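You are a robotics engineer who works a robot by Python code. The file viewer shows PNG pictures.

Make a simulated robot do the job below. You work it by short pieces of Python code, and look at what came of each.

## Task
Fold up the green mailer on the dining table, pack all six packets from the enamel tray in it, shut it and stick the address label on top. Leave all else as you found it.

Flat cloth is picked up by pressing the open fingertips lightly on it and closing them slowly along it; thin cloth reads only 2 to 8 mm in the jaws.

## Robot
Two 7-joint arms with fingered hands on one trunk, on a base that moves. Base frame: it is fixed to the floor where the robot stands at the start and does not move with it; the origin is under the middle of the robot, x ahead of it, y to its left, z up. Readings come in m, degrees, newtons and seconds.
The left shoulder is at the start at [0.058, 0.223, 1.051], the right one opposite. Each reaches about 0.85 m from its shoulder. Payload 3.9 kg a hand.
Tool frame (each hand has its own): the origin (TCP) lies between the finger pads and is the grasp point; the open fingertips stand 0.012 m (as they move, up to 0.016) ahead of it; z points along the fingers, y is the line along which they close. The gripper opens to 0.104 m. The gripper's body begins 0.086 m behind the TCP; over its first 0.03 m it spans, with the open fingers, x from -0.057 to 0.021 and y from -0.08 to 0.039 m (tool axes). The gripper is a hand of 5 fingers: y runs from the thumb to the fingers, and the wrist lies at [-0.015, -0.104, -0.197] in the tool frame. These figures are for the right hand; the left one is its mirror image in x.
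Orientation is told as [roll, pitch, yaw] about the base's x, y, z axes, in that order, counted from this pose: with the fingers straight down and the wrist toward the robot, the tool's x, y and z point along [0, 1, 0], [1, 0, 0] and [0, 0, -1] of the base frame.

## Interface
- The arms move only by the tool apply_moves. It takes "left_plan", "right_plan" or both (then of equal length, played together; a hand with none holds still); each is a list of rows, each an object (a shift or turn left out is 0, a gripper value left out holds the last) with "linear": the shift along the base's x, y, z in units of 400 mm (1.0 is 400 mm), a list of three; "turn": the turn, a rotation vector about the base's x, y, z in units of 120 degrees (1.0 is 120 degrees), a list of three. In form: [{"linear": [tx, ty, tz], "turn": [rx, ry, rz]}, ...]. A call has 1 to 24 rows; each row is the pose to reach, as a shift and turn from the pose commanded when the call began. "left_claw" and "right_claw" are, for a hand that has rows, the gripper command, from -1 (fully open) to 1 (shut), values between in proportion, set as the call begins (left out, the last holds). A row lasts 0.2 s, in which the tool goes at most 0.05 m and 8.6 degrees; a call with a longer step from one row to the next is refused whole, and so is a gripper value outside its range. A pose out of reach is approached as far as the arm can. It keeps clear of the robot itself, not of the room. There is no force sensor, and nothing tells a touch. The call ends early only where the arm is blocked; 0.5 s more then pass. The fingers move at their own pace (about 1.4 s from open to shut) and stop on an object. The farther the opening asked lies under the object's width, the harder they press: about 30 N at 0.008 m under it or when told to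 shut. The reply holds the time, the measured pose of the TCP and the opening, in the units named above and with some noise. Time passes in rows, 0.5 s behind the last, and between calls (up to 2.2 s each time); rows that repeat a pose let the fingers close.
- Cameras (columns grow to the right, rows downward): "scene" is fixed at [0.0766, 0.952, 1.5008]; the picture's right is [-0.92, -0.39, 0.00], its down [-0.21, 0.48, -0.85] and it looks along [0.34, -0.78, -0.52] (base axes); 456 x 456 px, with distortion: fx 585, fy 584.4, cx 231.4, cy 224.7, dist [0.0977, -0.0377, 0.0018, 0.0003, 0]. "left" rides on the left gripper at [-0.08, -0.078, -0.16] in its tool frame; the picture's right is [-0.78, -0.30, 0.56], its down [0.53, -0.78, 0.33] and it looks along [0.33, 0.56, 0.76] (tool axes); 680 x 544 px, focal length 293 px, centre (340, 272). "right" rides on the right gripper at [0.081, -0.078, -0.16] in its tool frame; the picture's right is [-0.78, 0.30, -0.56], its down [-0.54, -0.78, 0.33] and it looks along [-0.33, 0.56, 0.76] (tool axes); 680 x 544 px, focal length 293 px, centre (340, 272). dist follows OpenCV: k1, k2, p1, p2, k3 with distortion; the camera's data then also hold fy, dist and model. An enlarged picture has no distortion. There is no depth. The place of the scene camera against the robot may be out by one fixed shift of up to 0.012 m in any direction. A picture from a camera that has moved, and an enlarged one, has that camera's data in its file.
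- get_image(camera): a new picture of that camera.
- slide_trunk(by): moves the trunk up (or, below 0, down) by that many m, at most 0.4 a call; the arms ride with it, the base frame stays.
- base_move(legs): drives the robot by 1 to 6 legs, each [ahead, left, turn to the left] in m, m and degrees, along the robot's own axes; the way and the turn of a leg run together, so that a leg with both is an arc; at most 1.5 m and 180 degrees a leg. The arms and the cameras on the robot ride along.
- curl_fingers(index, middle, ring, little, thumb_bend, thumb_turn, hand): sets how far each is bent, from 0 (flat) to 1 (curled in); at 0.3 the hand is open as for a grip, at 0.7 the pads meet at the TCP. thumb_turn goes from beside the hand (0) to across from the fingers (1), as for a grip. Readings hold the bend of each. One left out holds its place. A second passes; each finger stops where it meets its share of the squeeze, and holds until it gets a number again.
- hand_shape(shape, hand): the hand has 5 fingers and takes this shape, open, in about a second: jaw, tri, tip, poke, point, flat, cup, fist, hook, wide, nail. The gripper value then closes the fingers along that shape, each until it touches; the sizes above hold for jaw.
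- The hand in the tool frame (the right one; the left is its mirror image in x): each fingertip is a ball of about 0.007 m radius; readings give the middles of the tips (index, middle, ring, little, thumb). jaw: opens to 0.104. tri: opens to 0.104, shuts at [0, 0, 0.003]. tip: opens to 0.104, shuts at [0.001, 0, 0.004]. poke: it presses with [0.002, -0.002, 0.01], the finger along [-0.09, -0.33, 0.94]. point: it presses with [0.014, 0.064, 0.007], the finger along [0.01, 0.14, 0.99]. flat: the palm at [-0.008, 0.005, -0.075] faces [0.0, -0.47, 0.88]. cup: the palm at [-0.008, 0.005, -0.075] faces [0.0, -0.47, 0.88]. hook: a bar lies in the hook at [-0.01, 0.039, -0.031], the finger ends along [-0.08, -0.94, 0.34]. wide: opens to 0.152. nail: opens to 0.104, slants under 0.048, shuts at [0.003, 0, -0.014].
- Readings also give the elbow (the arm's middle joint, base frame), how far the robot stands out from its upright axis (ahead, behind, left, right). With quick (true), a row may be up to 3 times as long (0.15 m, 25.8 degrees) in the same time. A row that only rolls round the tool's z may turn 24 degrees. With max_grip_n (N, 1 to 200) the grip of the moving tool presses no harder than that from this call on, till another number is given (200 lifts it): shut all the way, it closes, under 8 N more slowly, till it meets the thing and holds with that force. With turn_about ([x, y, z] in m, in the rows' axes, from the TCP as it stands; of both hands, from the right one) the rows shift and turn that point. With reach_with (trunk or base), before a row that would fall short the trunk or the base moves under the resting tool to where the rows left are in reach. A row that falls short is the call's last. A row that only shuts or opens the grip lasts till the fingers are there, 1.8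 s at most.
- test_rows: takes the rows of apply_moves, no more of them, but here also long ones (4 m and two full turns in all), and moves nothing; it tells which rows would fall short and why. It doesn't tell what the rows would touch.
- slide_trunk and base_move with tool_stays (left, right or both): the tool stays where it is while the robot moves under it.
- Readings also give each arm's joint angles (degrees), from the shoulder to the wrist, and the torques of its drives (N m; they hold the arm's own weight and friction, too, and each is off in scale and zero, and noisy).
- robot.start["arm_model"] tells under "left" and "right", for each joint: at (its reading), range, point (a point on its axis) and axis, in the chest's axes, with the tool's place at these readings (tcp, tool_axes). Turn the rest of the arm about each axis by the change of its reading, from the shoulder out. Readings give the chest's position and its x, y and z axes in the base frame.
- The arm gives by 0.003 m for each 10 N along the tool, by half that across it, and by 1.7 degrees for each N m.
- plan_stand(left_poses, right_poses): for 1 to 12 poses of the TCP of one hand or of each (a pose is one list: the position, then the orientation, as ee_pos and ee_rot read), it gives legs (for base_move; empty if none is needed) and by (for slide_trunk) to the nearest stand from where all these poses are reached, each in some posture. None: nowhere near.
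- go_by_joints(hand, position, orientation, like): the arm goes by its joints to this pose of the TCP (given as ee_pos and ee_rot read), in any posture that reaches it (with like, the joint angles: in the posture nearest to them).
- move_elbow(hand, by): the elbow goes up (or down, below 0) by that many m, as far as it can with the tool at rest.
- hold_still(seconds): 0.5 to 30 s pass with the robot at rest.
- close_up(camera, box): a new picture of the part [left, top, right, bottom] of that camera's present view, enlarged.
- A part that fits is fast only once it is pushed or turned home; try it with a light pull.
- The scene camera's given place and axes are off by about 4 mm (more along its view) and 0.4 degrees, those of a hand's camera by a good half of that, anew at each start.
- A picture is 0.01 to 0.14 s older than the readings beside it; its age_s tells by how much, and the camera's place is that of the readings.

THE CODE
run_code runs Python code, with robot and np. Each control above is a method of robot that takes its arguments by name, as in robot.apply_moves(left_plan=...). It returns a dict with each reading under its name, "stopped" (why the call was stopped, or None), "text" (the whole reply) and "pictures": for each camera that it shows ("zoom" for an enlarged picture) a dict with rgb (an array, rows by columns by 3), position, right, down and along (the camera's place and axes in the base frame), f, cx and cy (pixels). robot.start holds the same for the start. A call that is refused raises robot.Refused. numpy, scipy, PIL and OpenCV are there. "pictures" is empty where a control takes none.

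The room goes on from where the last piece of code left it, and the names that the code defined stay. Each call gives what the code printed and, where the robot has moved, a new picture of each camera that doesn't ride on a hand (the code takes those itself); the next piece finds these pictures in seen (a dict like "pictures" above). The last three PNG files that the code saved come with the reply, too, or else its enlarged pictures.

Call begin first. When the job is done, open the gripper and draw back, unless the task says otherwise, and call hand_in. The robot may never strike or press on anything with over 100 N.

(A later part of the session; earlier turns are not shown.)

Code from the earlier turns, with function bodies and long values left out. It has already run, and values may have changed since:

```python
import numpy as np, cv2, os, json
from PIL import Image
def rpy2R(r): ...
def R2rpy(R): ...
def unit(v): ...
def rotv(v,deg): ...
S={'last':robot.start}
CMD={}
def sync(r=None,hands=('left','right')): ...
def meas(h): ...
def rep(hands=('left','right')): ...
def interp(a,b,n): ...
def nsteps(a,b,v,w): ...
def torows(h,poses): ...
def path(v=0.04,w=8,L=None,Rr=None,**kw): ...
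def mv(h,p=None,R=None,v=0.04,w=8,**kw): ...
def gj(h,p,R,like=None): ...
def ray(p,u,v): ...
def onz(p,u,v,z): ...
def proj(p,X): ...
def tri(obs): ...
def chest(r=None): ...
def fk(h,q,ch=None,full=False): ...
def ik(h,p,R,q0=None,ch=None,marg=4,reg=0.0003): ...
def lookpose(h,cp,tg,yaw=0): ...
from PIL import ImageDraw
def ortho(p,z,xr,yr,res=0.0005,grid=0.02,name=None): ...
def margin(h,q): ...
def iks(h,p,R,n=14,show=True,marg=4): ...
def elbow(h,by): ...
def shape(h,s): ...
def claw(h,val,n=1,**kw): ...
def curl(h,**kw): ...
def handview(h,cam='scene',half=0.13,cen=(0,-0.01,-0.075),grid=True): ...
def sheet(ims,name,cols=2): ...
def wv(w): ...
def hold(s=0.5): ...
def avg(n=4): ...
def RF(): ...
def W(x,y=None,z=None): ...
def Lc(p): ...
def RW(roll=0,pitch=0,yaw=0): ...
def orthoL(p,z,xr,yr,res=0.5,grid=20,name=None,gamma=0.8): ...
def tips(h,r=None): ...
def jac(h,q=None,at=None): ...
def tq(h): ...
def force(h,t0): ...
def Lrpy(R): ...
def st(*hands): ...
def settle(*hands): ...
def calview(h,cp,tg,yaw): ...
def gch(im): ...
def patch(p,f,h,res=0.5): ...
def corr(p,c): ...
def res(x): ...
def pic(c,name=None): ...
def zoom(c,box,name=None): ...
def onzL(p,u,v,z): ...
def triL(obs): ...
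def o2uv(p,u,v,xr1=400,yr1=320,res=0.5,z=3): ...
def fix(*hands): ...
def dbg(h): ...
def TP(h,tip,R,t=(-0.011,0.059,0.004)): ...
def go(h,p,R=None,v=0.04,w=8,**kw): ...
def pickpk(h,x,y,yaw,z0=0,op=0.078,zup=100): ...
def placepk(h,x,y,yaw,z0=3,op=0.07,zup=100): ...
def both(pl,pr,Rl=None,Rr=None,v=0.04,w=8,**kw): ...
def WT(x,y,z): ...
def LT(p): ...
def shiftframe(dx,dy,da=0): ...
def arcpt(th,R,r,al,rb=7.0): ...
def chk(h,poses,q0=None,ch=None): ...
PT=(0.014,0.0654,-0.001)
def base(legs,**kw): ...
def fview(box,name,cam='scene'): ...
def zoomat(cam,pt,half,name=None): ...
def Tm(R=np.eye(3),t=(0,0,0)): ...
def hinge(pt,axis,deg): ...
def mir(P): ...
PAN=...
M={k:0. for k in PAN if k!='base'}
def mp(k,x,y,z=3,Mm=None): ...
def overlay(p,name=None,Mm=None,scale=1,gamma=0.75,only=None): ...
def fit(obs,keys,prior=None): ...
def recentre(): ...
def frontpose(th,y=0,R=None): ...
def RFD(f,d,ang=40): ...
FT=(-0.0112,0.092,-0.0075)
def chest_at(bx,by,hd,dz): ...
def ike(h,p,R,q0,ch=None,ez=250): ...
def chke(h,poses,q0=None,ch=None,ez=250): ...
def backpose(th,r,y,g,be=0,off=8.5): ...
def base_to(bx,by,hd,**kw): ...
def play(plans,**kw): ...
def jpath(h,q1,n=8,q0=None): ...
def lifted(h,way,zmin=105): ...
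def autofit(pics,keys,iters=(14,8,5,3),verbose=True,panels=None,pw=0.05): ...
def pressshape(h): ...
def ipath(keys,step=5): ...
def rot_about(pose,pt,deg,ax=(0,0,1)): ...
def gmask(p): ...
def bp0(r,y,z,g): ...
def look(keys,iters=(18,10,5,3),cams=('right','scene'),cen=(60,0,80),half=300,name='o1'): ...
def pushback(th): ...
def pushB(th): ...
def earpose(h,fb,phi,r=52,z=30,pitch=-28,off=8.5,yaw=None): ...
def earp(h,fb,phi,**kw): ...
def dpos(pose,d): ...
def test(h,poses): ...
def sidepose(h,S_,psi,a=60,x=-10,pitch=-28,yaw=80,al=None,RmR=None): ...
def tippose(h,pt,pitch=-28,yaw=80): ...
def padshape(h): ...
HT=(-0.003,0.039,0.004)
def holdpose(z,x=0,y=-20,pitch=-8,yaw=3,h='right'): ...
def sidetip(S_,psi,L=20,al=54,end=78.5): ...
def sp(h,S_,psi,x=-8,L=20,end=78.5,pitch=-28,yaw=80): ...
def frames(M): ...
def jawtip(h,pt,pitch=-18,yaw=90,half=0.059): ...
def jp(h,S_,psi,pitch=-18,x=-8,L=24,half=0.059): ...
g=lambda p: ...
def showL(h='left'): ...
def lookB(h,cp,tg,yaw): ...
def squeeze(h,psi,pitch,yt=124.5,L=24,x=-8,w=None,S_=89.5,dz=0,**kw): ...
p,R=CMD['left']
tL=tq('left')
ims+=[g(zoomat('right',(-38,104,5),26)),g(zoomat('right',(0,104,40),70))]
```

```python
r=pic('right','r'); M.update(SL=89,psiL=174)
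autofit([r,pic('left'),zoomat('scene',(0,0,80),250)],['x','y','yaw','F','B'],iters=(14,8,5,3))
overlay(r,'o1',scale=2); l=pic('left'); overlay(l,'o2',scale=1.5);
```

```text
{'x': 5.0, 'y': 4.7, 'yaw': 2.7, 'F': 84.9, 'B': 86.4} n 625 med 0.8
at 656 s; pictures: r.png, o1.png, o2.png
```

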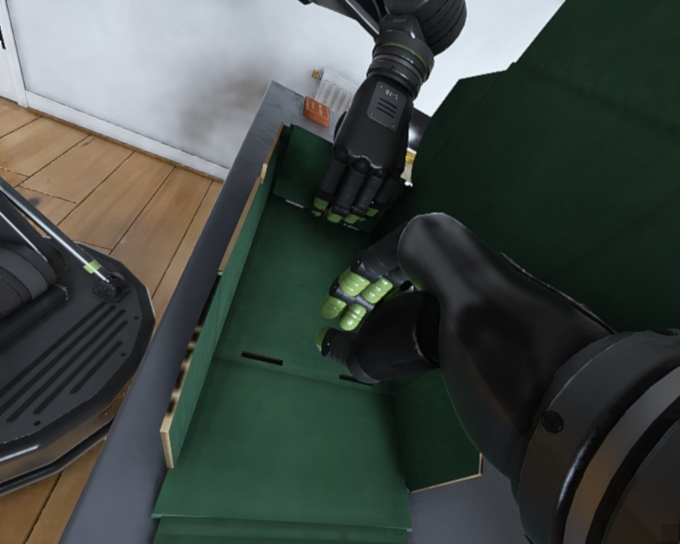

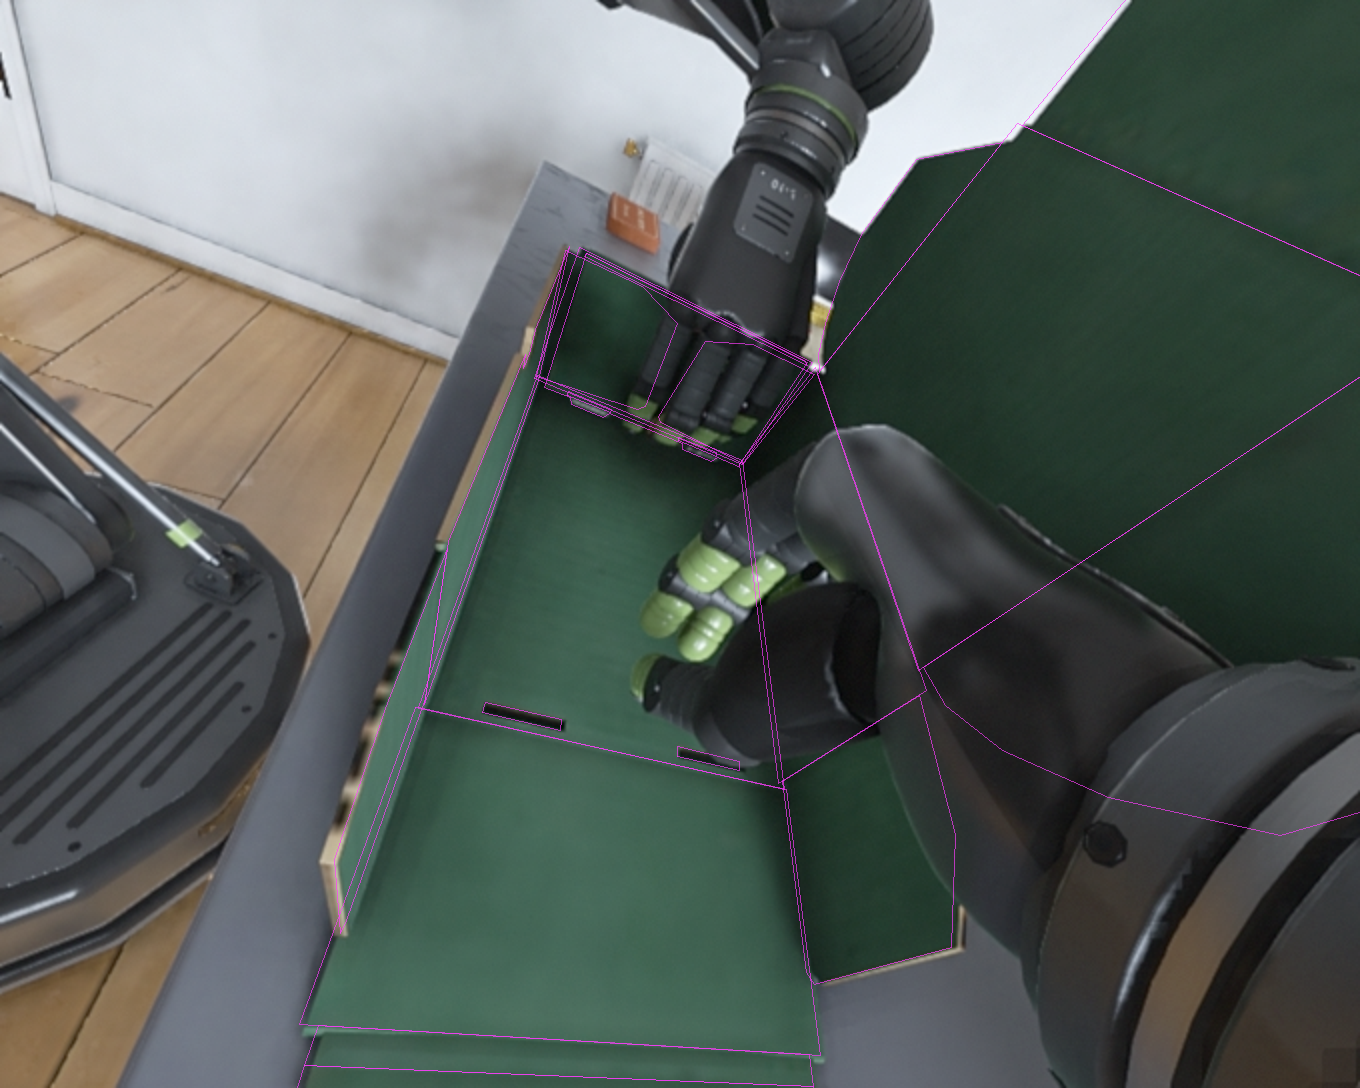

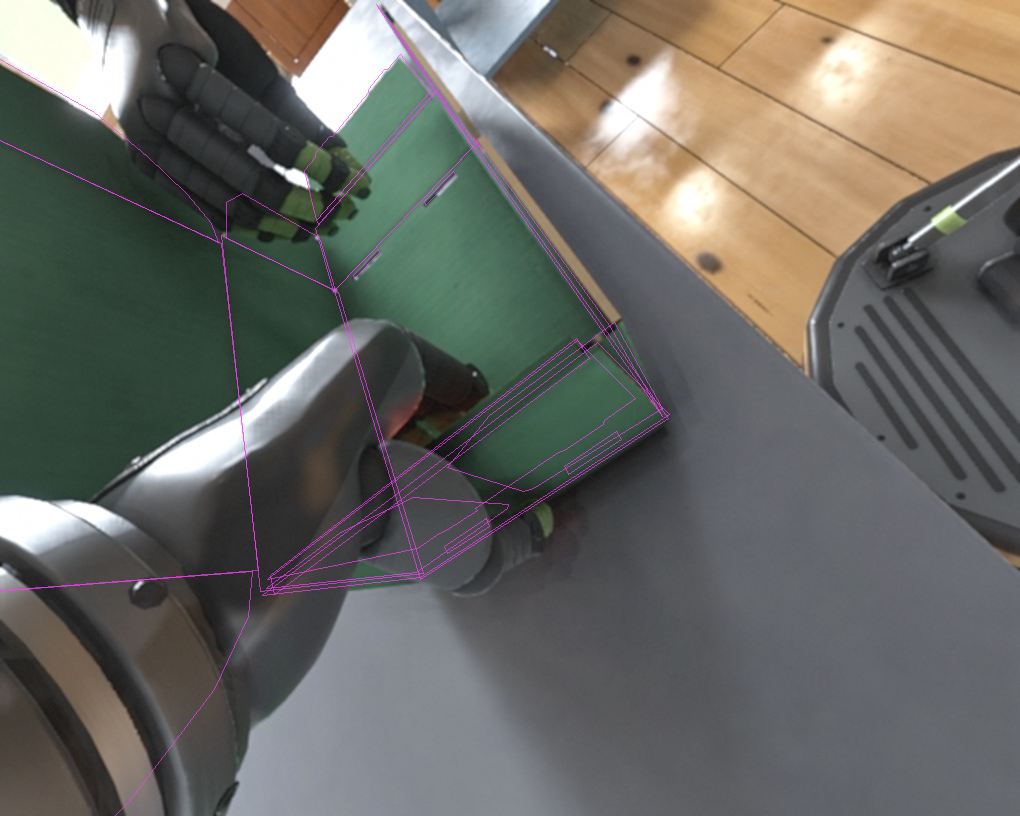

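```python
import inspect
print(M)
st()
print(PT,FT,HT)
```

```text
{'F': np.float64(84.89756669383743), 'B': np.float64(86.35296320865059), 'lid': np.float64(-0.039145358814072155), 'tuck': np.float64(-0.44706231499798466), 'eFL': 90, 'eBL': 90, 'SL': 89, 'TL': np.float64(6.930254366941904), 'IL': np.float64(-3.987751464862765), 'DL': np.float64(0.7382504336758904), 'eFR': 0.0, 'eBR': 0.0, 'SR': 0.0, 'TR': 0.0, 'IR': 0.0, 'DR': 0.0, 'x': np.float64(4.953625110316857), 'y': np.float64(4.701545564225633), 'z': 0.0, 'yaw': np.float64(2.664094651075564), 'pitch': 0.0, 'roll': 0.0, 'psiL': 174, 'psiR': 0.0, 'dTL': 0.0, 'dTR': 0.0}
L tcp [ -5.8 109.8  17.9] rpy [  0.2   5.8 -90.1] err [ 2.2 -1.5  1.3] w 0.0217 bend [0.63, 0.64, 0.64, 0.65, 0.62, 1.0] q [ 39  26 -48  88  64 -73 -42]
R tcp [  5.7 -97.2  54.3] rpy [ 12.8 -16.6  81.3] err [ 0.7 -2.2  4.3] w 0.0049 bend [0.68, 0.68, 0.68, 0.68, 0.69, 1.0] q [ 62  30 -75  54 127 -73 -82]
(0.014, 0.0654, -0.001) (-0.0112, 0.092, -0.0075) (-0.003, 0.039, 0.004)
at 656 s; pictures: none, as the robot has not moved
```

```python
a=pic('scene','s.png'); b=pic('right','r.png'); c=pic('left','l.png')
```

```text
at 656 s; pictures: s.png.png, r.png.png, l.png.png
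```

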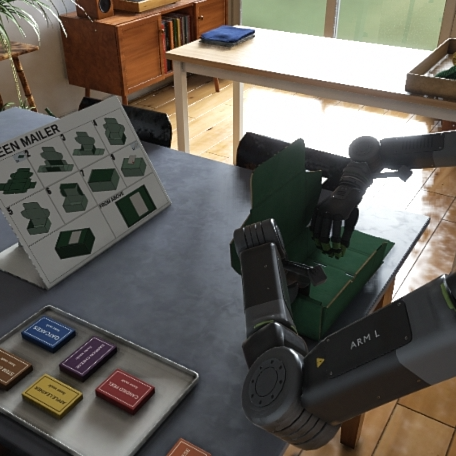

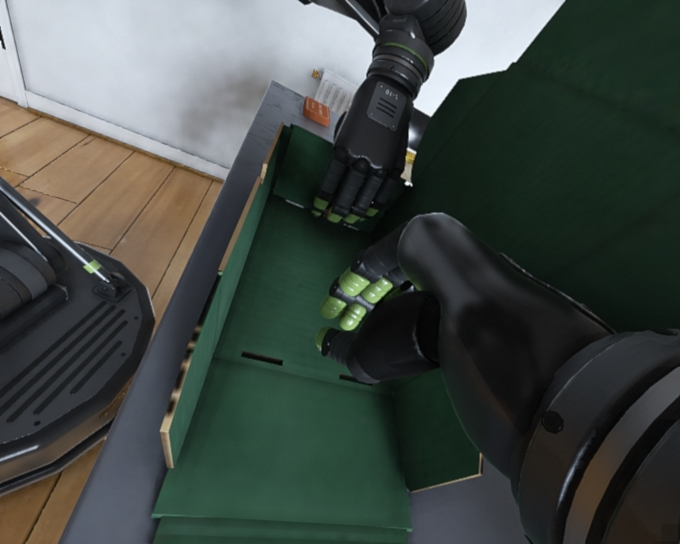

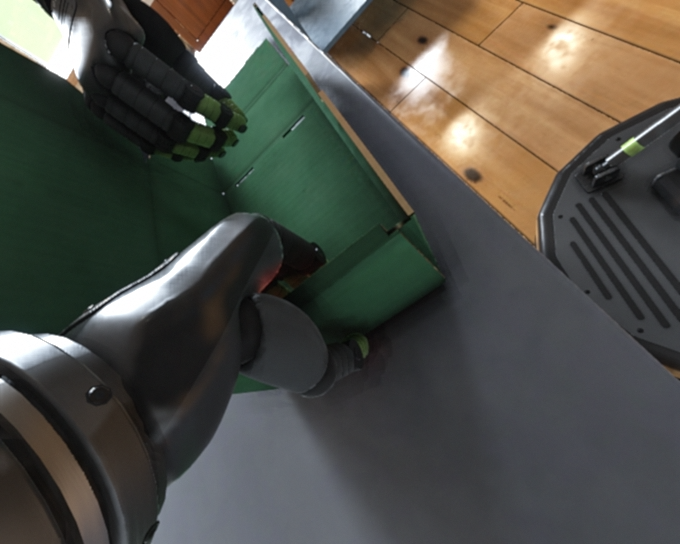

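```python
print(PAN)
z1=zoomat('right',(-38,104,5),30); z2=zoomat('right',(-55,108,80),35); z3=zoomat('left',(-55,110,80),35); z4=zoomat('left',(-55,112,10),45)
sheet([g(z1),g(z2),g(z3),g(z4)],'o1')
```

```text
{'base': (None, None, None, [(-72, -112.5), (-72, 112.5), (72, 112.5), (72, -112.5)]), 'F': ('base', (-72, 0), (0, 1, 0), [(-72, 110), (-153.5, 110), (-153.5, 10.5), (-146, 7.5), (-143.5, 0), (-146, -7.5), (-153.5, -10.5), (-153.5, -110), (-72, -110)]), 'B': ('base', (72, 0), (0, -1, 0), [(72, 110), (153, 110), (153, -110), (72, -110)]), 'lid': ('B', (153, 0), (0, -1, 0), [(153, 102), (292, 102), (292, -102), (153, -102)]), 'tuck': ('lid', (292, 0), (0, -1, 0), [(292, 97), (347, 97), (361, 92), (367, 78), (367, -78), (361, -92), (347, -97), (292, -97)]), 'eFL': ('F', (0, 110), (1, 0, 0), [(-75.5, 110), (-75.5, 174), (-79, 177.5), (-136, 177.5), (-148, 153), (-151, 110)]), 'eBL': ('B', (0, 110), (1, 0, 0), [(74.5, 110), (74.5, 174), (78, 177.5), (135, 177.5), (147, 153), (150, 110)]), 'SL': ('base', (0, 112.5), (1, 0, 0), [(-73, 112.5), (-73, 194.5), (73, 194.5), (73, 112.5)]), 'TL': ('SL', (0, 194.5), (1, 0, 0), [(-69, 194.5), (-69, 201.5), (69, 201.5), (69, 194.5)]), 'IL': ('TL', (0, 201.5), (1, 0, 0), [(-69, 201.5), (-66, 280), (-50, 280), (-48, 284), (-27, 284), (-25, 280), (25, 280), (27, 284), (48, 284), (50, 280), (66, 280), (69, 201.5)]), 'DL': ('lid', (0, 102), (1, 0, 0), [(155, 102), (158, 118), (170, 138), (190, 158), (215, 174), (260, 174), (284, 102)]), 'eFR': ('F', (0, -110), (-1, 0, 0), [(-75.5, -110), (-75.5, -174), (-79, -177.5), (-136, -177.5), (-148, -153), (-151, -110)]), 'eBR': ('B', (0, -110), (-1, 0, 0), [(74.5, -110), (74.5, -174), (78, -177.5), (135, -177.5), (147, -153), (150, -110)]), 'SR': ('base', (0, -112.5), (-1, 0, 0), [(-73, -112.5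), (-73, -194.5), (73, -194.5), (73, -112.5)]), 'TR': ('SR', (0, -194.5), (-1, 0, 0), [(-69, -194.5), (-69, -201.5), (69, -201.5), (69, -194.5)]), 'IR': ('TR', (0, -201.5), (-1, 0, 0), [(-69, -201.5), (-66, -280), (-50, -280), (-48, -284), (-27, -284), (-25, -280), (25, -280), (27, -284), (48, -284), (50, -280), (66, -280), (69, -201.5)]), 'DR': ('lid', (0, -102), (-1, 0, 0), [(155, -102), (158, -118), (170, -138), (190, -158), (215, -174), (260, -174), (284, -102)])}
at 656 s; pictures: o1.png
```

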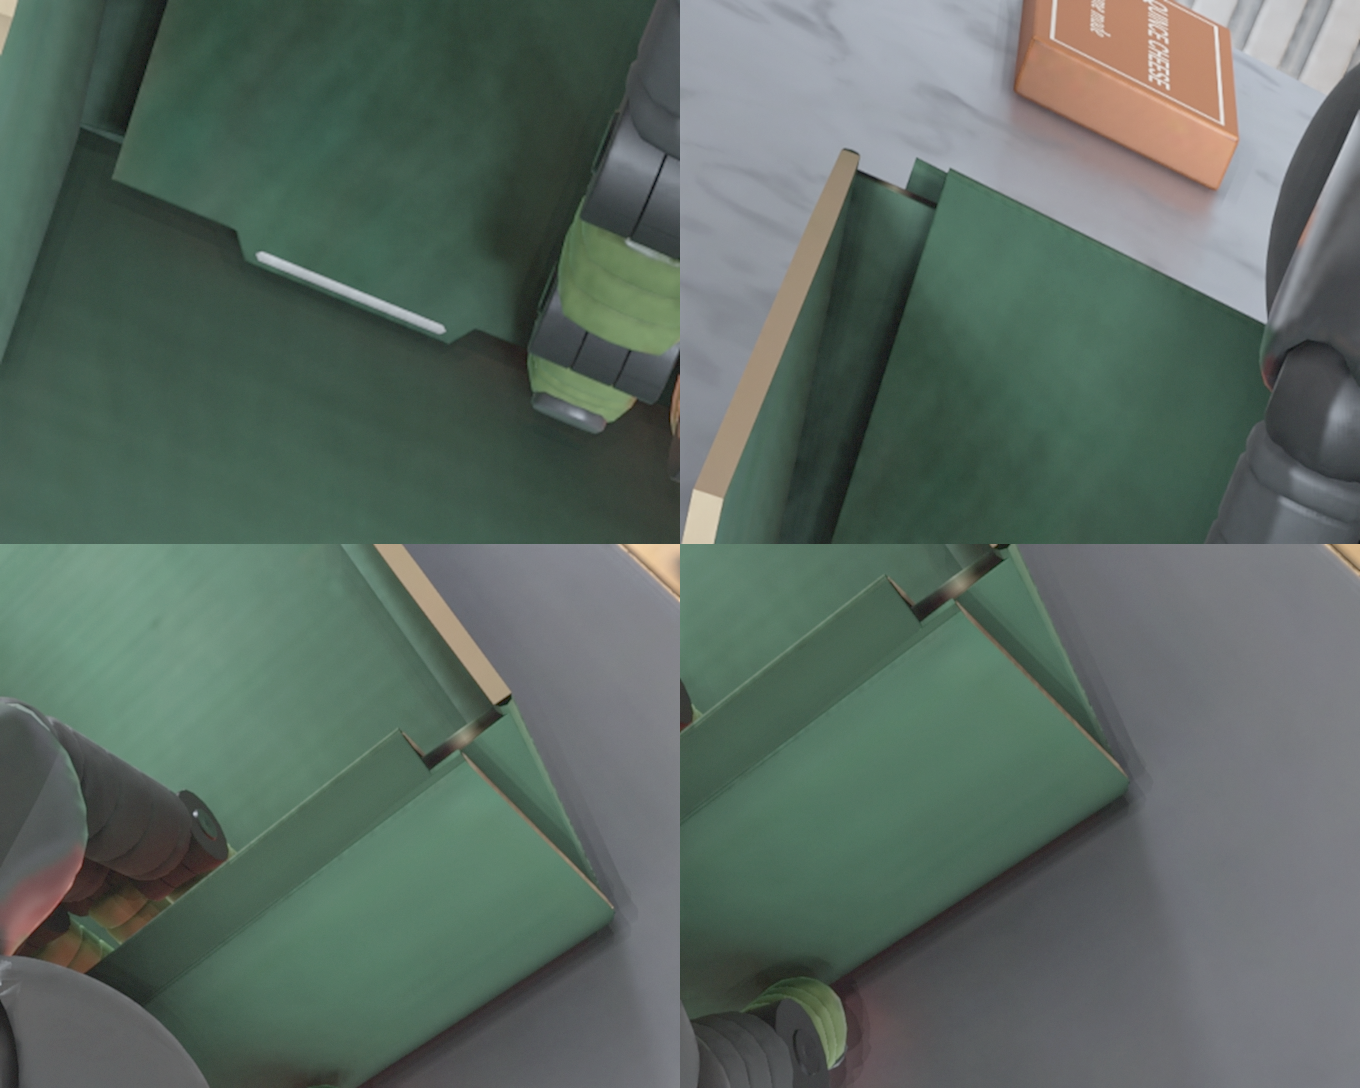

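```python
print('I corner',triL([(z2,269,169),(z3,401,186)]))
print('outer top',triL([(z2,238,158),(z3,462,210)]))
print('front wall top',triL([(z2,171,150),(z3,510,155)]))
z5=zoomat('left',(-64,110,84),14); z6=zoomat('right',(-64,110,84),14)
sheet([g(z5),g(z6)],'o1')
print(Lc(z5['position']),Lc(z6['position']))
print(S['last']['text'])
```

```text
I corner (array([-68.1, 109.1,  86.7]), [array([-3.1, -1.1]), array([-2.8,  2. ])])
outer top (array([-72.4, 115. ,  84.1]), [array([-3.4, -1.3]), array([-3.1,  2.3])])
front wall top (array([-80.1, 111.6,  82.4]), [array([-3.3, -1.6]), array([-3.1,  2.5])])
[-84.5 172.2 181.8] [ -55.4 -212.8  198.3]
time_s: 655.9
left_ee_pos: [0.316, 0.1314, 0.7784]
left_ee_rot: [0.2, 5.8, -104.0]
left_width: 0.0217
left_shape: jaw
left_bend: [0.63, 0.64, 0.64, 0.65, 0.62, 1.0]
left_fingertips: [[-0.005, 0.0172, 0.0028], [0.0113, 0.0154, 0.0015], [0.0278, 0.0154, -0.0002], [0.042, 0.0154, -0.0122], [-0.0008, -0.015, 0.0019]]
left_joint angles: [39.3, 25.9, -48.4, 87.7, 64.1, -72.9, -42.0]
left_joint torques: [13.41, 0.89, 5.77, 4.26, 0.33, 0.49, 0.01]
left_elbow: [0.2027, 0.4718, 0.9602]
right_ee_pos: [0.2773, -0.0723, 0.8148]
right_ee_rot: [12.8, -16.6, 67.4]
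right_width: 0.0049
right_shape: jaw
right_bend: [0.68, 0.68, 0.68, 0.68, 0.69, 1.0]
right_fingertips: [[0.0058, 0.01, 0.0049], [-0.0114, 0.01, 0.0039], [-0.0262, 0.0098, 0.0012], [-0.0428, 0.0128, -0.0119], [-0.0005, -0.0103, 0.003]]
right_joint angles: [61.8, 30.5, -74.9, 54.0, 127.0, -72.9, -82.2]
right_joint torques: [14.83, 2.12, 5.4, 1.54, 0.95, -0.01, 0.03]
right_elbow: [-0.0215, -0.2146, 1.0524]
left joints allow a turn about the tool's z of: [140.0, -140.0]
trunk travel left (down, up): [-0.309, 0.082]
robot x, y, heading: [-0.1278, 0.2321, -22.9]
stands out: [0.593, 0.362, 0.432, 0.444]
chest position: [-0.1479, 0.2407, 1.1935]
chest axes: [[0.922, -0.3861, -0.0279], [0.3863, 0.9224, 0.0004], [0.0256, -0.0112, 0.9996]]
at 656 s; pictures: o1.png
```

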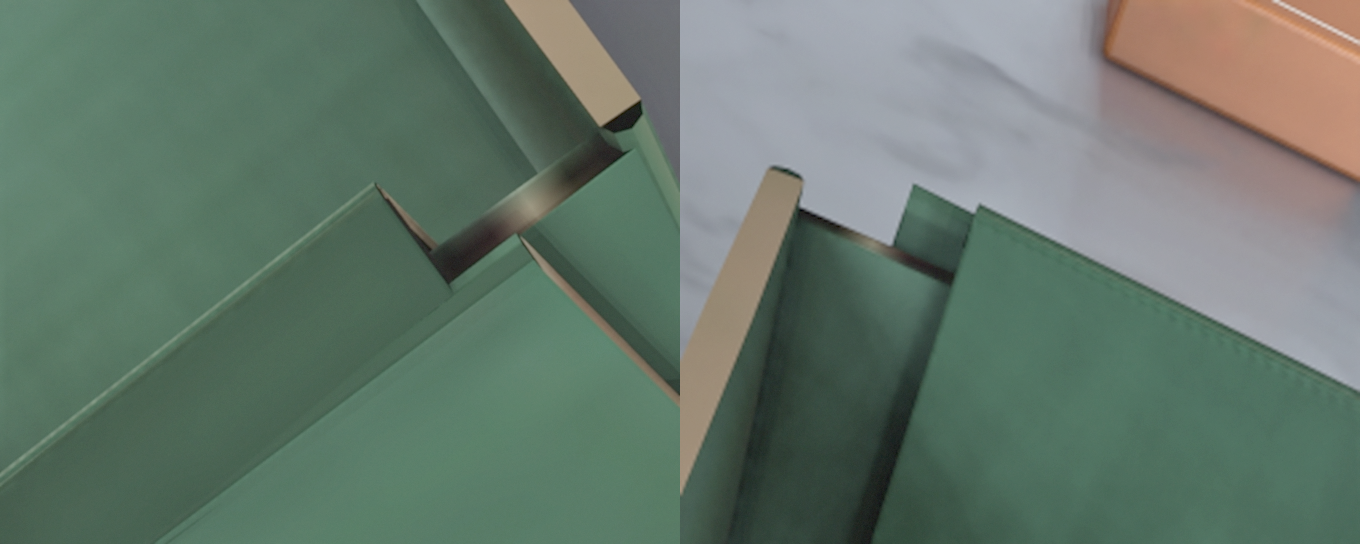

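```python
claw('left',wv(0.013),n=3,max_grip_n=12); showL()
claw('left',1,n=3,max_grip_n=12); showL()
z1=zoomat('right',(-38,104,5),30); z5=zoomat('left',(-64,110,84),14); z6=zoomat('right',(-64,110,84),14); z7=zoomat('right',(10,104,20),80)
sheet([g(z1),g(z7),g(z5),g(z6)],'o1')
def ptpose(pt,pitch=0,yaw=15,roll=0,h='right'):
    R=RW(roll,pitch,yaw if h=='right' else -yaw); return TP(h,pt,R,PT),R
R0=CMD['right']
chke('right',[dpos(R0,(-30,0,90)),ptpose((-50,20,160),0,50),ptpose((-50,108,140),4,20),ptpose((-50,108,90),4,20)])
```

```text
w 0.014 tcp [ -5.8 109.8  17.6] index [-11.4  98.   13.8] mid [ 5.6 97.3 13.7] ring [22.3 98.9 17. ] thumb [ -7.4 118.   16.9]
w 0.0113 tcp [ -5.8 109.8  17.7] index [-11.5  97.6  13.8] mid [ 5.5 98.6 13. ] ring [22.6 99.5 16.2] thumb [ -6.1 117.8  16.2]
Traceback (most recent call last):
  File "code116", line 8, in <module>
    chke('right',[dpos(R0,(-30,0,90)),ptpose((-50,20,160),0,50),ptpose((-50,108,140),4,20),ptpose((-50,108,90),4,20)])
                                      ~~~~~~^^^^^^^^^^^^^^^^^^^
  File "code116", line 6, in ptpose
    R=RW(roll,pitch,yaw if h=='right' else -yaw); return TP(h,pt,R,PT),R
  File "code21", line 18, in RW
    def RW(roll=0,pitch=0,yaw=0): return RF()@rpy2R([roll,pitch,yaw])
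                                              ~~~~~^^^^^^^^^^^^^^^^^^
  File "code4", line 5, in rpy2R
    def rpy2R(r): return Rot.from_euler('xyz',r,degrees=True).as_matrix()@R0
                         ~~~~~~~~~~~~~~~~~~~~~~~~~~~~~~~~~~~~~~~~~~~~~~~~^~~
ValueError: setting an array element with a sequence. The requested array has an inhomogeneous shape after 2 dimensions. The detected shape was (2, 3) + inhomogeneous part.
at 658 s; pictures: scene, o1.png
```

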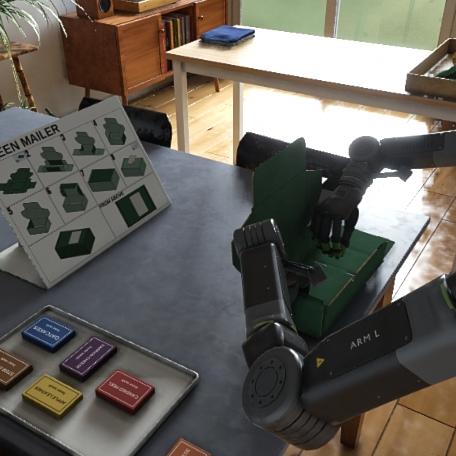

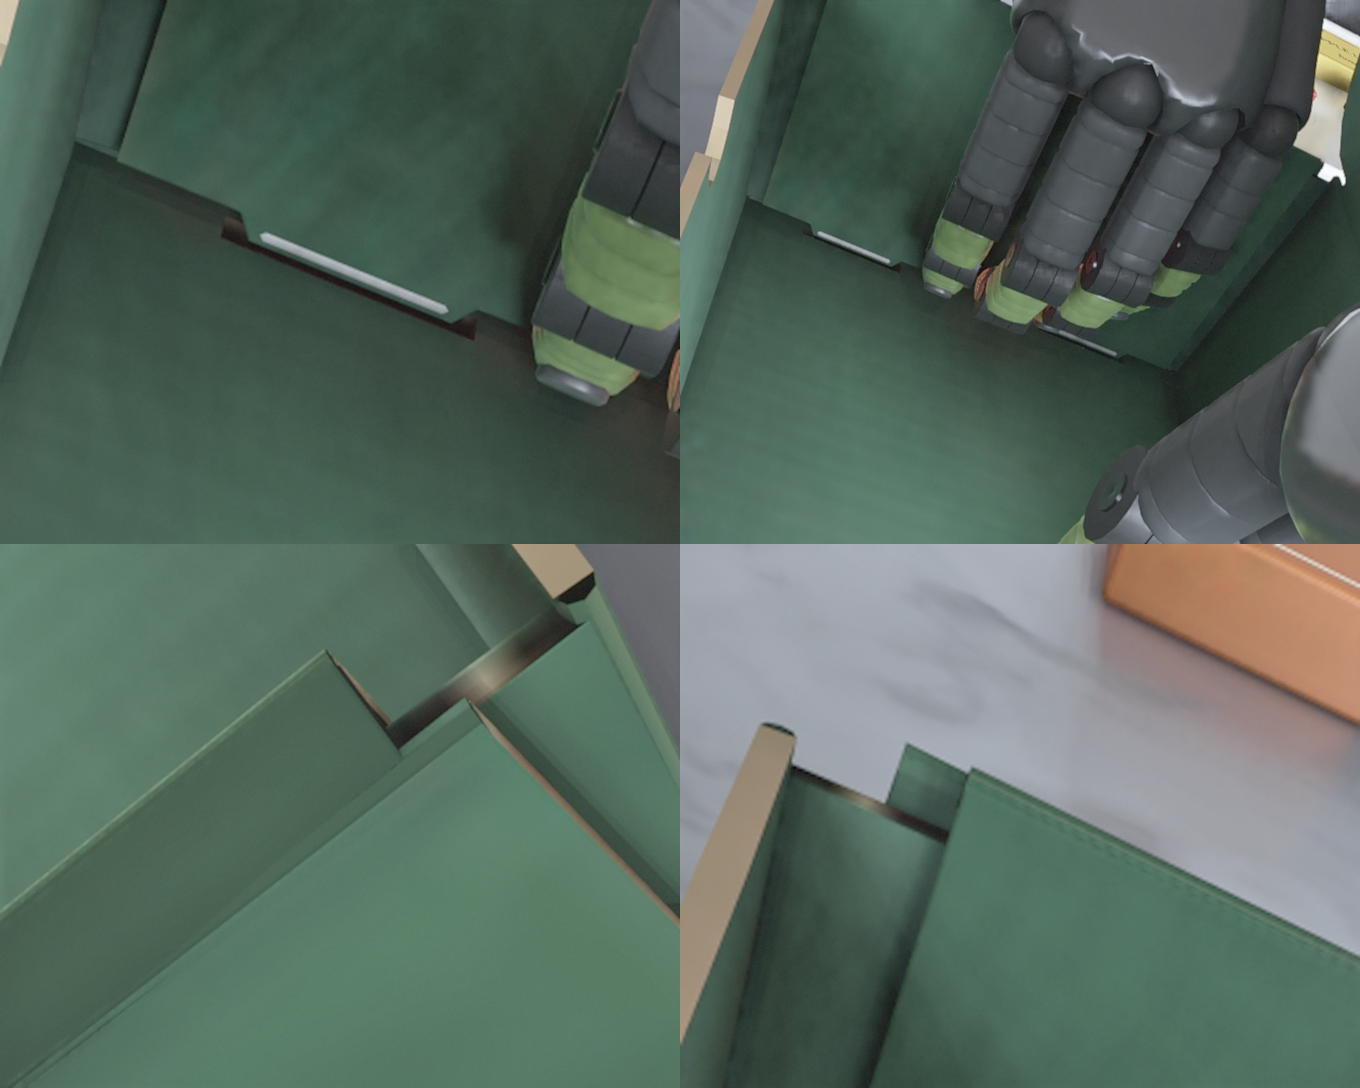

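```python
R0=np.array([[0,1,0],[1,0,0],[0,0,-1.]])
print(Lrpy(meas('right')[1]),Lrpy(CMD['right'][1]))
chke('right',[dpos(CMD['right'],(-30,0,90)),ptpose((-50,20,160),0,50),ptpose((-50,108,140),4,20),ptpose((-50,108,90),4,20)])
print(triL([(z5,327,651-544),(z6,972-680,768-544)]),triL([(z5,469,699-544),(z6,907-680,743-544)]))
print(Lc(np.array(S['last']['left_elbow'])))
```

```text
[ 12.8 -16.6  81.3] [ 12.5 -16.6  81.3]
   [-25. -95. 140.] [ 49.  32. -39.  75. 102. -88. -61.] 27 0.0 elbow [-286. -314.  250.] wrist [   8. -256.  292.]
   [-81.3 -39.1 159. ] [ 44.  39. -48. 120.  60. -75.   3.] 24 0.0 elbow [-322. -344.  250.] wrist [-137. -129.  356.]
   [-106.6   72.5  143.6] [ 55.  20. -71. 123.  33. -93.  56.] 21 0.0 elbow [-241. -254.  250.] wrist [-186.   28.  348.]
   [-106.6   72.5   93.6] [ 55.  23. -80. 119.  29. -85.  60.] 25 0.0 elbow [-248. -266.  250.] wrist [-186.   28.  298.]
(array([-67.8, 103.6,  87.3]), [array([-5.7,  4.2]), array([-5.5, -1.9])]) (array([-72.3, 109.4,  84.9]), [array([-5.9,  4.4]), array([-5.4, -2.2])])
[-197.7  412.9  199.7]
at 658 s; pictures: none, as the robot has not moved
```

```python
path(Rr=[dpos(CMD['right'],(-20,0,90))],v=0.03)
shape('right','point')
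path(Rr=[ptpose((-55,20,160),0,50),ptpose((-58,100,140),10,22)],v=0.035)
fix('right'); st('right'); print(tips('right'))
a=pic('left'); b=pic('right'); c=zoomat('scene',(-50,110,120),150)
sheet([g(a),g(b),g(c)],'o1')
```

```text
R tcp [-112.1   62.2  151.6] rpy [-0.1 10.1 21.9] err [ 0.6 -0.6  1.2] w 0.0959 bend [0.29, 1.0, 1.0, 1.0, 0.99, 0.87] q [ 79  23 -91 121  52 -80  68]
[[ -59.1   98.1  141.2]
 [-105.4   54.3  210.2]
 [-101.2   39.3  215.7]
 [ -97.1   28.5  219.3]
 [ -86.2   91.7  172.7]]
at 665 s; pictures: scene, o1.png
```

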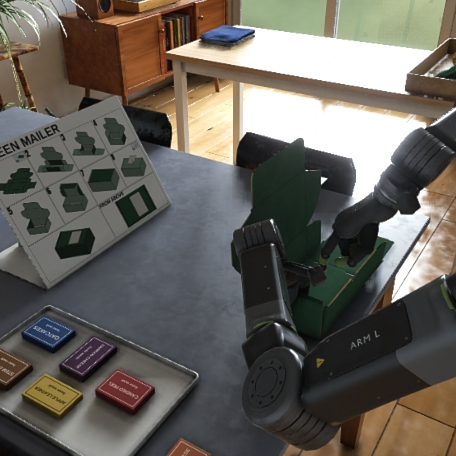

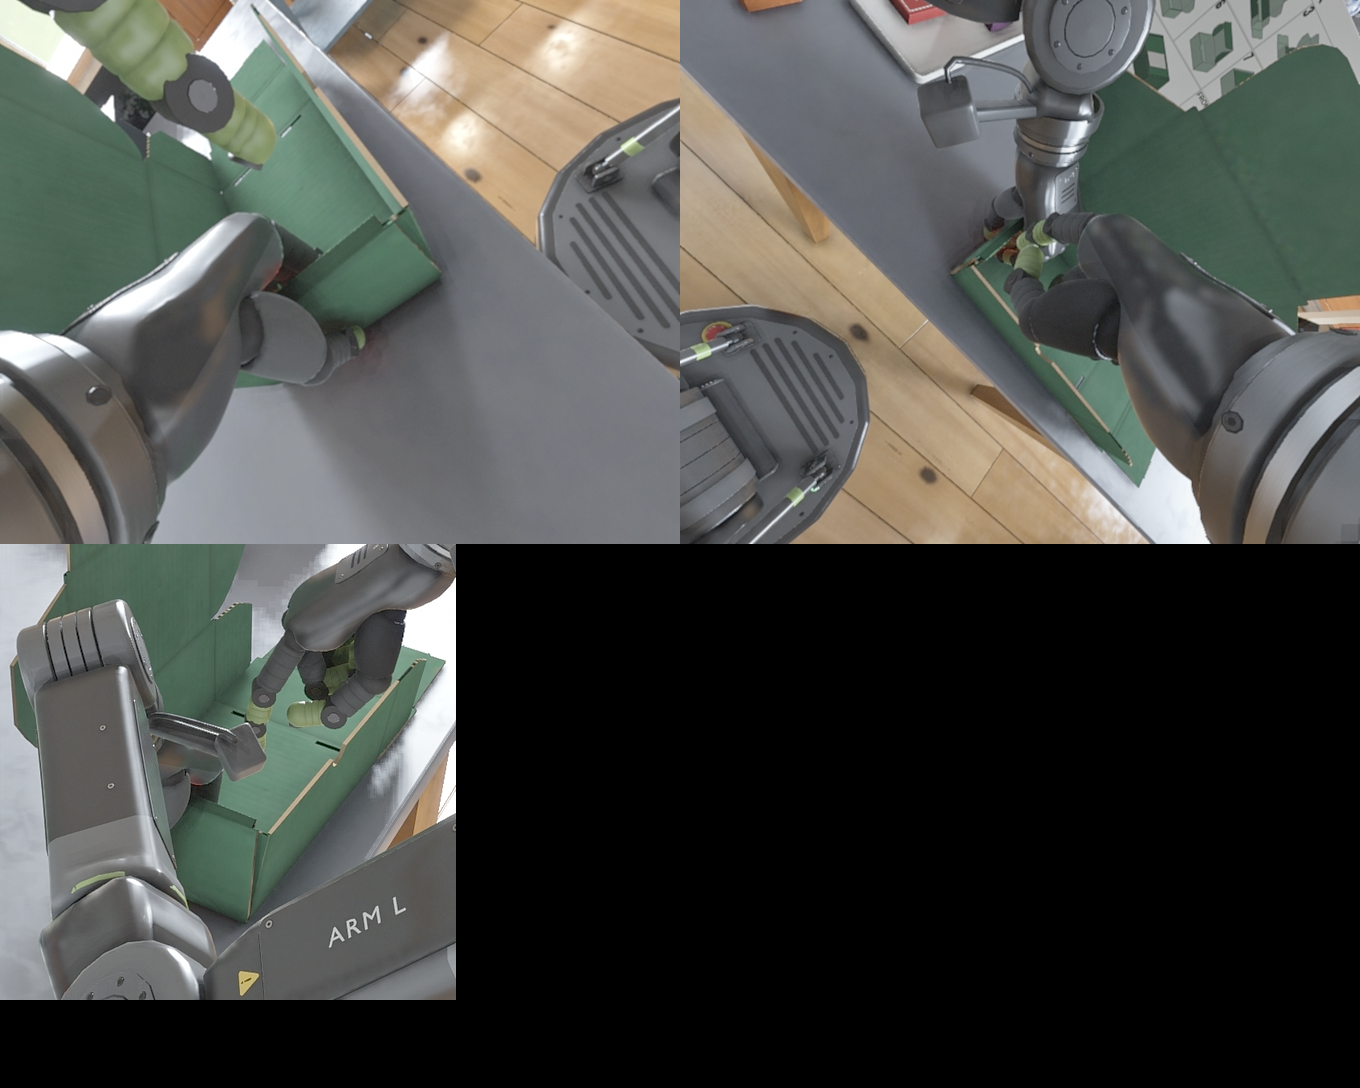

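```python
path(Rr=[ptpose((-54,105.5,102),10,22)],v=0.015)
fix('right'); st('right'); print(tips('right')[0])
a=zoomat('left',(-54,105,92),30); b=zoomat('right',(-54,105,92),30)
def mark(p,pts,gam=0.55):
    im=Image.fromarray((255*(p['rgb']/255)**gam).astype(np.uint8)); d=ImageDraw.Draw(im)
    for q in pts:
        u,v=proj(p,W(q))[0]; d.ellipse([u-3,v-3,u+3,v+3],outline=(255,0,0))
    return np.array(im)
tp=tips('right')[0]
sheet([mark(a,[tp,(tp[0],tp[1],87.3)]),mark(b,[tp,(tp[0],tp[1],87.3)])],'o1')
```

```text
R tcp [-107.8   67.6  113.6] rpy [-0.1 10.  21.9] err [ 0.8 -0.8  1.2] w 0.0959 bend [0.29, 1.0, 1.0, 1.0, 0.99, 0.87] q [ 75  22 -94 118  47 -77  69]
[-54.8 103.5 103.4]
at 667 s; pictures: scene, o1.png
```

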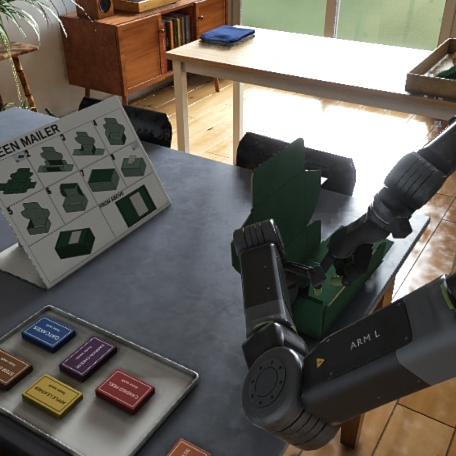

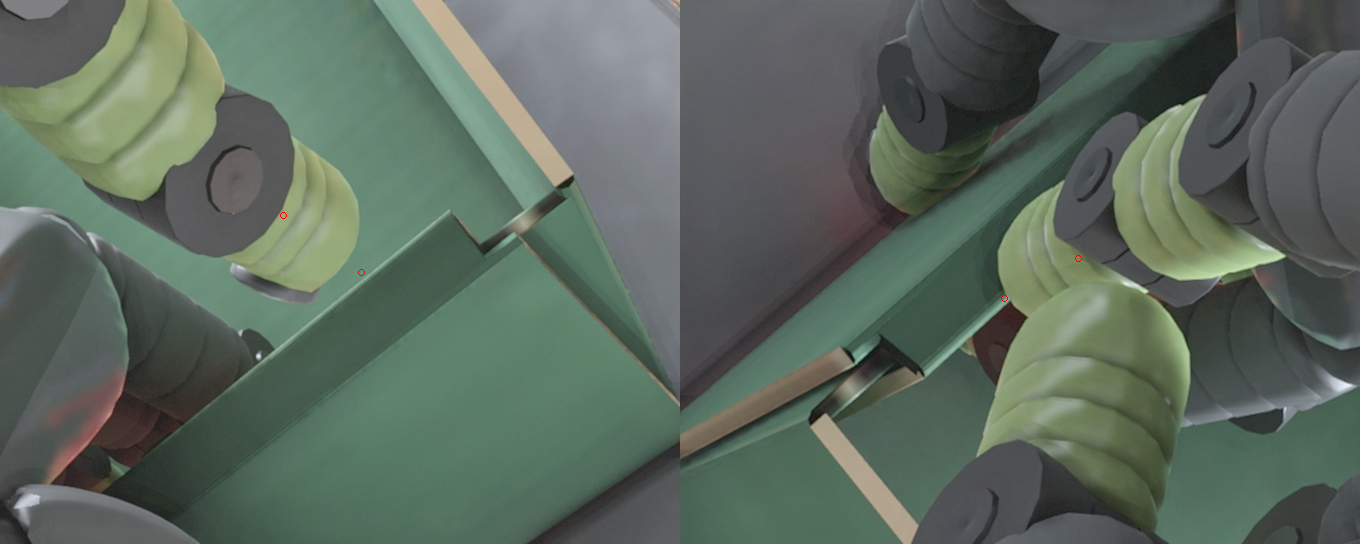

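```python
path(Rr=[ptpose((-54,106.8,98),10,22)],v=0.005); t0=tq('right'); tl0=tq('left')
ims=[]
for z in (92,87,82):
    path(Rr=[ptpose((-54,106.8,z),10,22)],v=0.003)
    print(z,'tip',tips('right')[0],'F',force('right',t0),'bend',S['last']['right_bend'][0],'Lw',S['last']['left_width'],'Fl',force('left',tl0))
    ims.append(g(zoomat('right',(-64,106,86),16)))
ims.append(g(zoomat('left',(-60,106,86),20)))
sheet(ims,'o1')
```

```text
92 tip [-56.2 105.1  93.8] F [ 0.4  0.2 -0.7] bend 0.29 Lw 0.0079 Fl [0.1 0.3 0.9]
87 tip [-58.1 105.6  92.4] F [0.5 0.6 5.3] bend 0.29 Lw 0.0079 Fl [ 0.9 -0.3 -1.3]
82 tip [-56.9 105.1  91.9] F [ 0.5  0.5 12.8] bend 0.29 Lw 0.0078 Fl [ 2.   0.7 -0.8]
at 669 s; pictures: scene, o1.png
```

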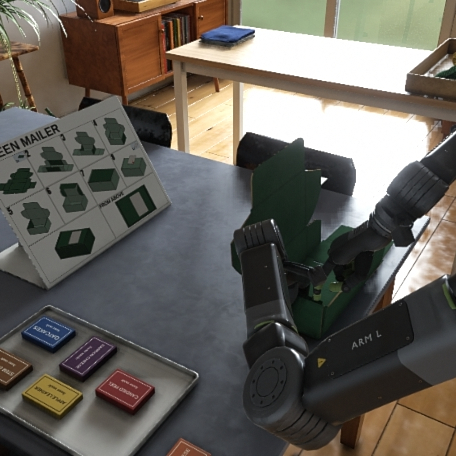

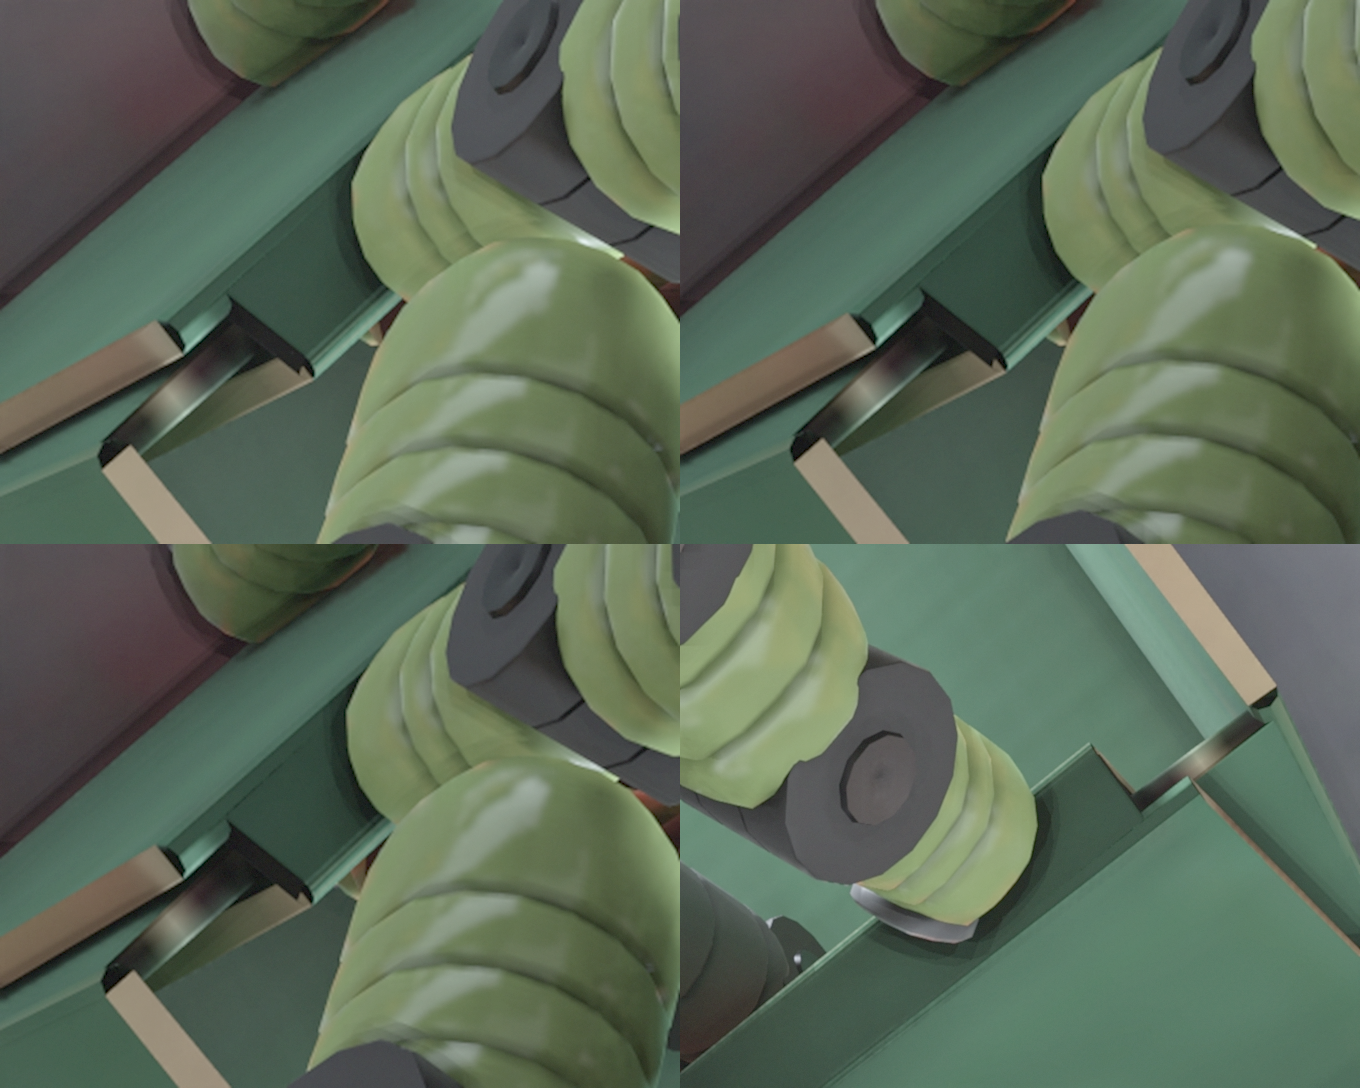

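```python
def push(h,pose,v=0.003,w=4,**kw):
    "like path, but without the off-target check"
    ps=interp(CMD[h],pose,nsteps(CMD[h],pose,v,w))
    r=robot.apply_moves(**{h+'_plan':torows(h,ps)},**kw); S['last']=r; CMD[h]=pose
    if r['stopped']: print('STOPPED',r['stopped'],r['text'].split('\n')[0][:300]); sync(r,[h])
    return not r['stopped']
ims=[]
for z in (77,72,67,62):
    ok=push('right',ptpose((-54,106.8,z),10,22))
    F=force('right',t0)
    print(z,'tip',tips('right')[0],'F',F,'bend',S['last']['right_bend'][0],'Lw',S['last']['left_width'],'Fl',force('left',tl0),Lrpy(meas('right')[1]))
    ims.append(g(zoomat('left',(-60,106,86),20)))
    if not ok or F[2]>45: break
sheet(ims,'o1')
```

```text
77 tip [-58.  108.6  90.7] F [-1.8  1.2 18.7] bend 0.29 Lw 0.0077 Fl [ 2.4  1.3 -1.7] [ 0.7  7.4 22.4]
72 tip [-56.3 109.5  90.2] F [-1.1  2.9 22.2] bend 0.28 Lw 0.0085 Fl [ 3.6  1.8 -1. ] [ 0.8  6.6 22.7]
67 tip [-56.  111.7  90.8] F [-1.6  4.3 29.5] bend 0.28 Lw 0.0085 Fl [ 4.5  1.8 -2.8] [ 1.   5.8 22.7]
62 tip [-56.1 114.   89.9] F [-2.2  5.4 34.7] bend 0.27 Lw 0.0085 Fl [ 5.6  2.2 -2.3] [ 1.4  4.6 23.1]
at 673 s; pictures: scene, o1.png
```

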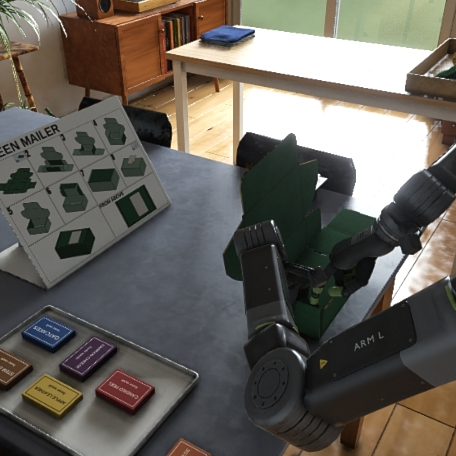

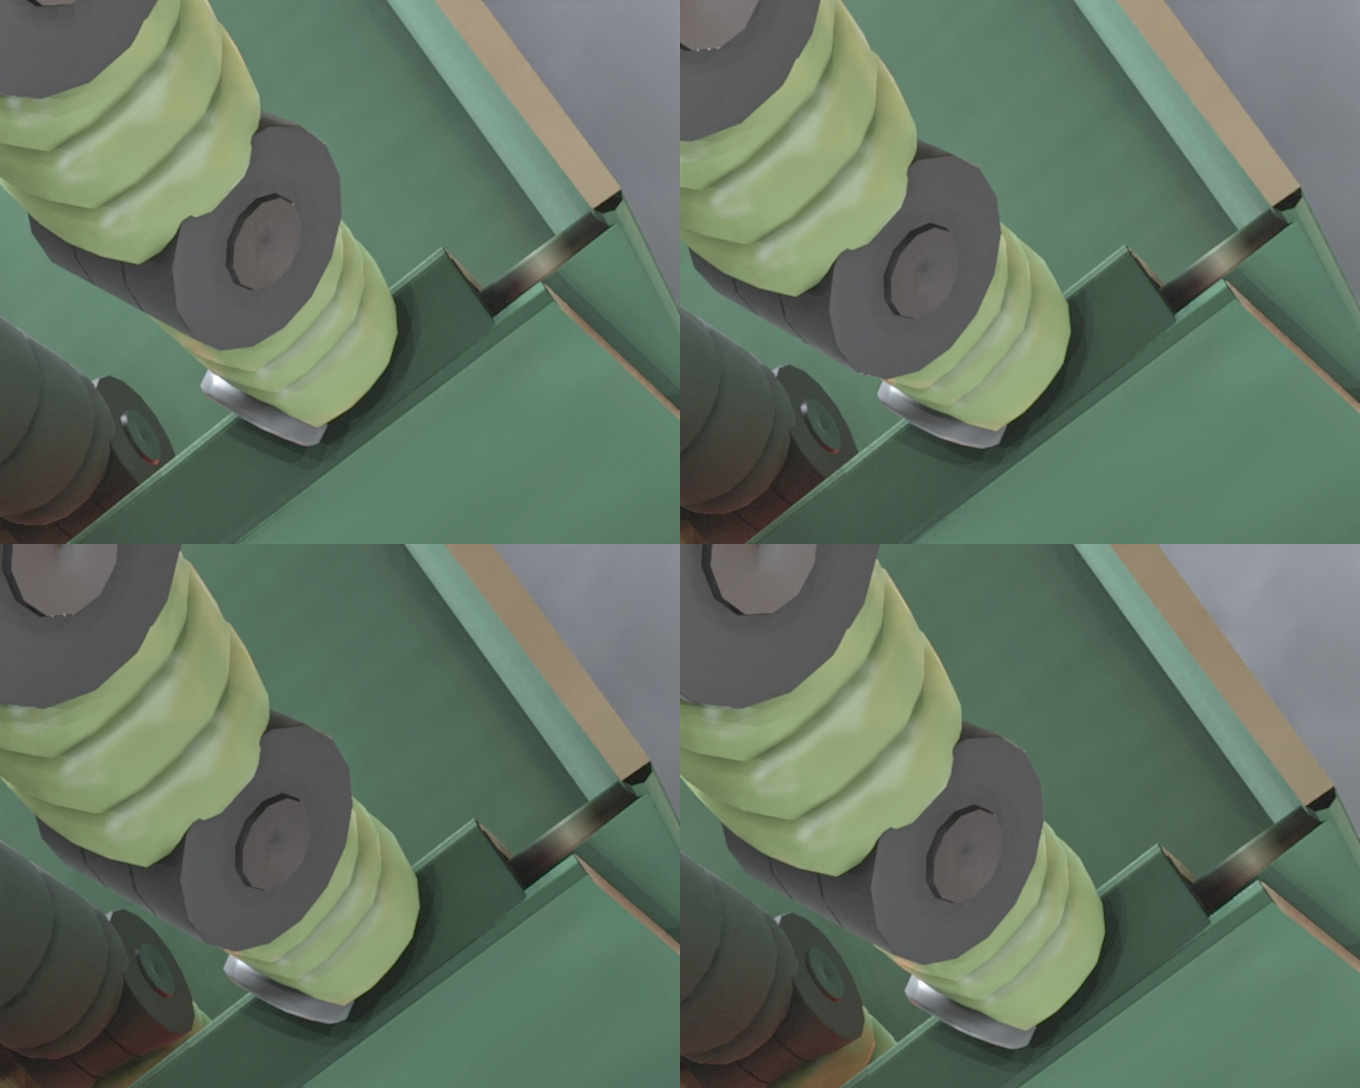

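```python
c1=zoomat('scene',(0,0,100),220); b1=pic('right')
push('right',ptpose((-54,104,80),10,22)); print(tips('right')[0],force('right',t0))
push('right',ptpose((-54,104,100),10,22)); print(tips('right')[0],force('right',t0))
c2=zoomat('scene',(0,0,100),220); a=zoomat('left',(-60,106,86),20)
sheet([g(c1),g(b1),g(c2),g(a)],'o1'); showL()
```

```text
[-56.5 105.2  89.3] [3.5 3.5 9.9]
[-58.6 100.8 101.4] [ 1.6  1.3 -2.6]
w 0.0084 tcp [ -6.1 111.8  17.6] index [-12.5 101.1  12.2] mid [  5.4 102.5  14.6] ring [ 21.6 100.6  17.7] thumb [ -6.9 121.1  15.5]
at 676 s; pictures: scene, o1.png
```

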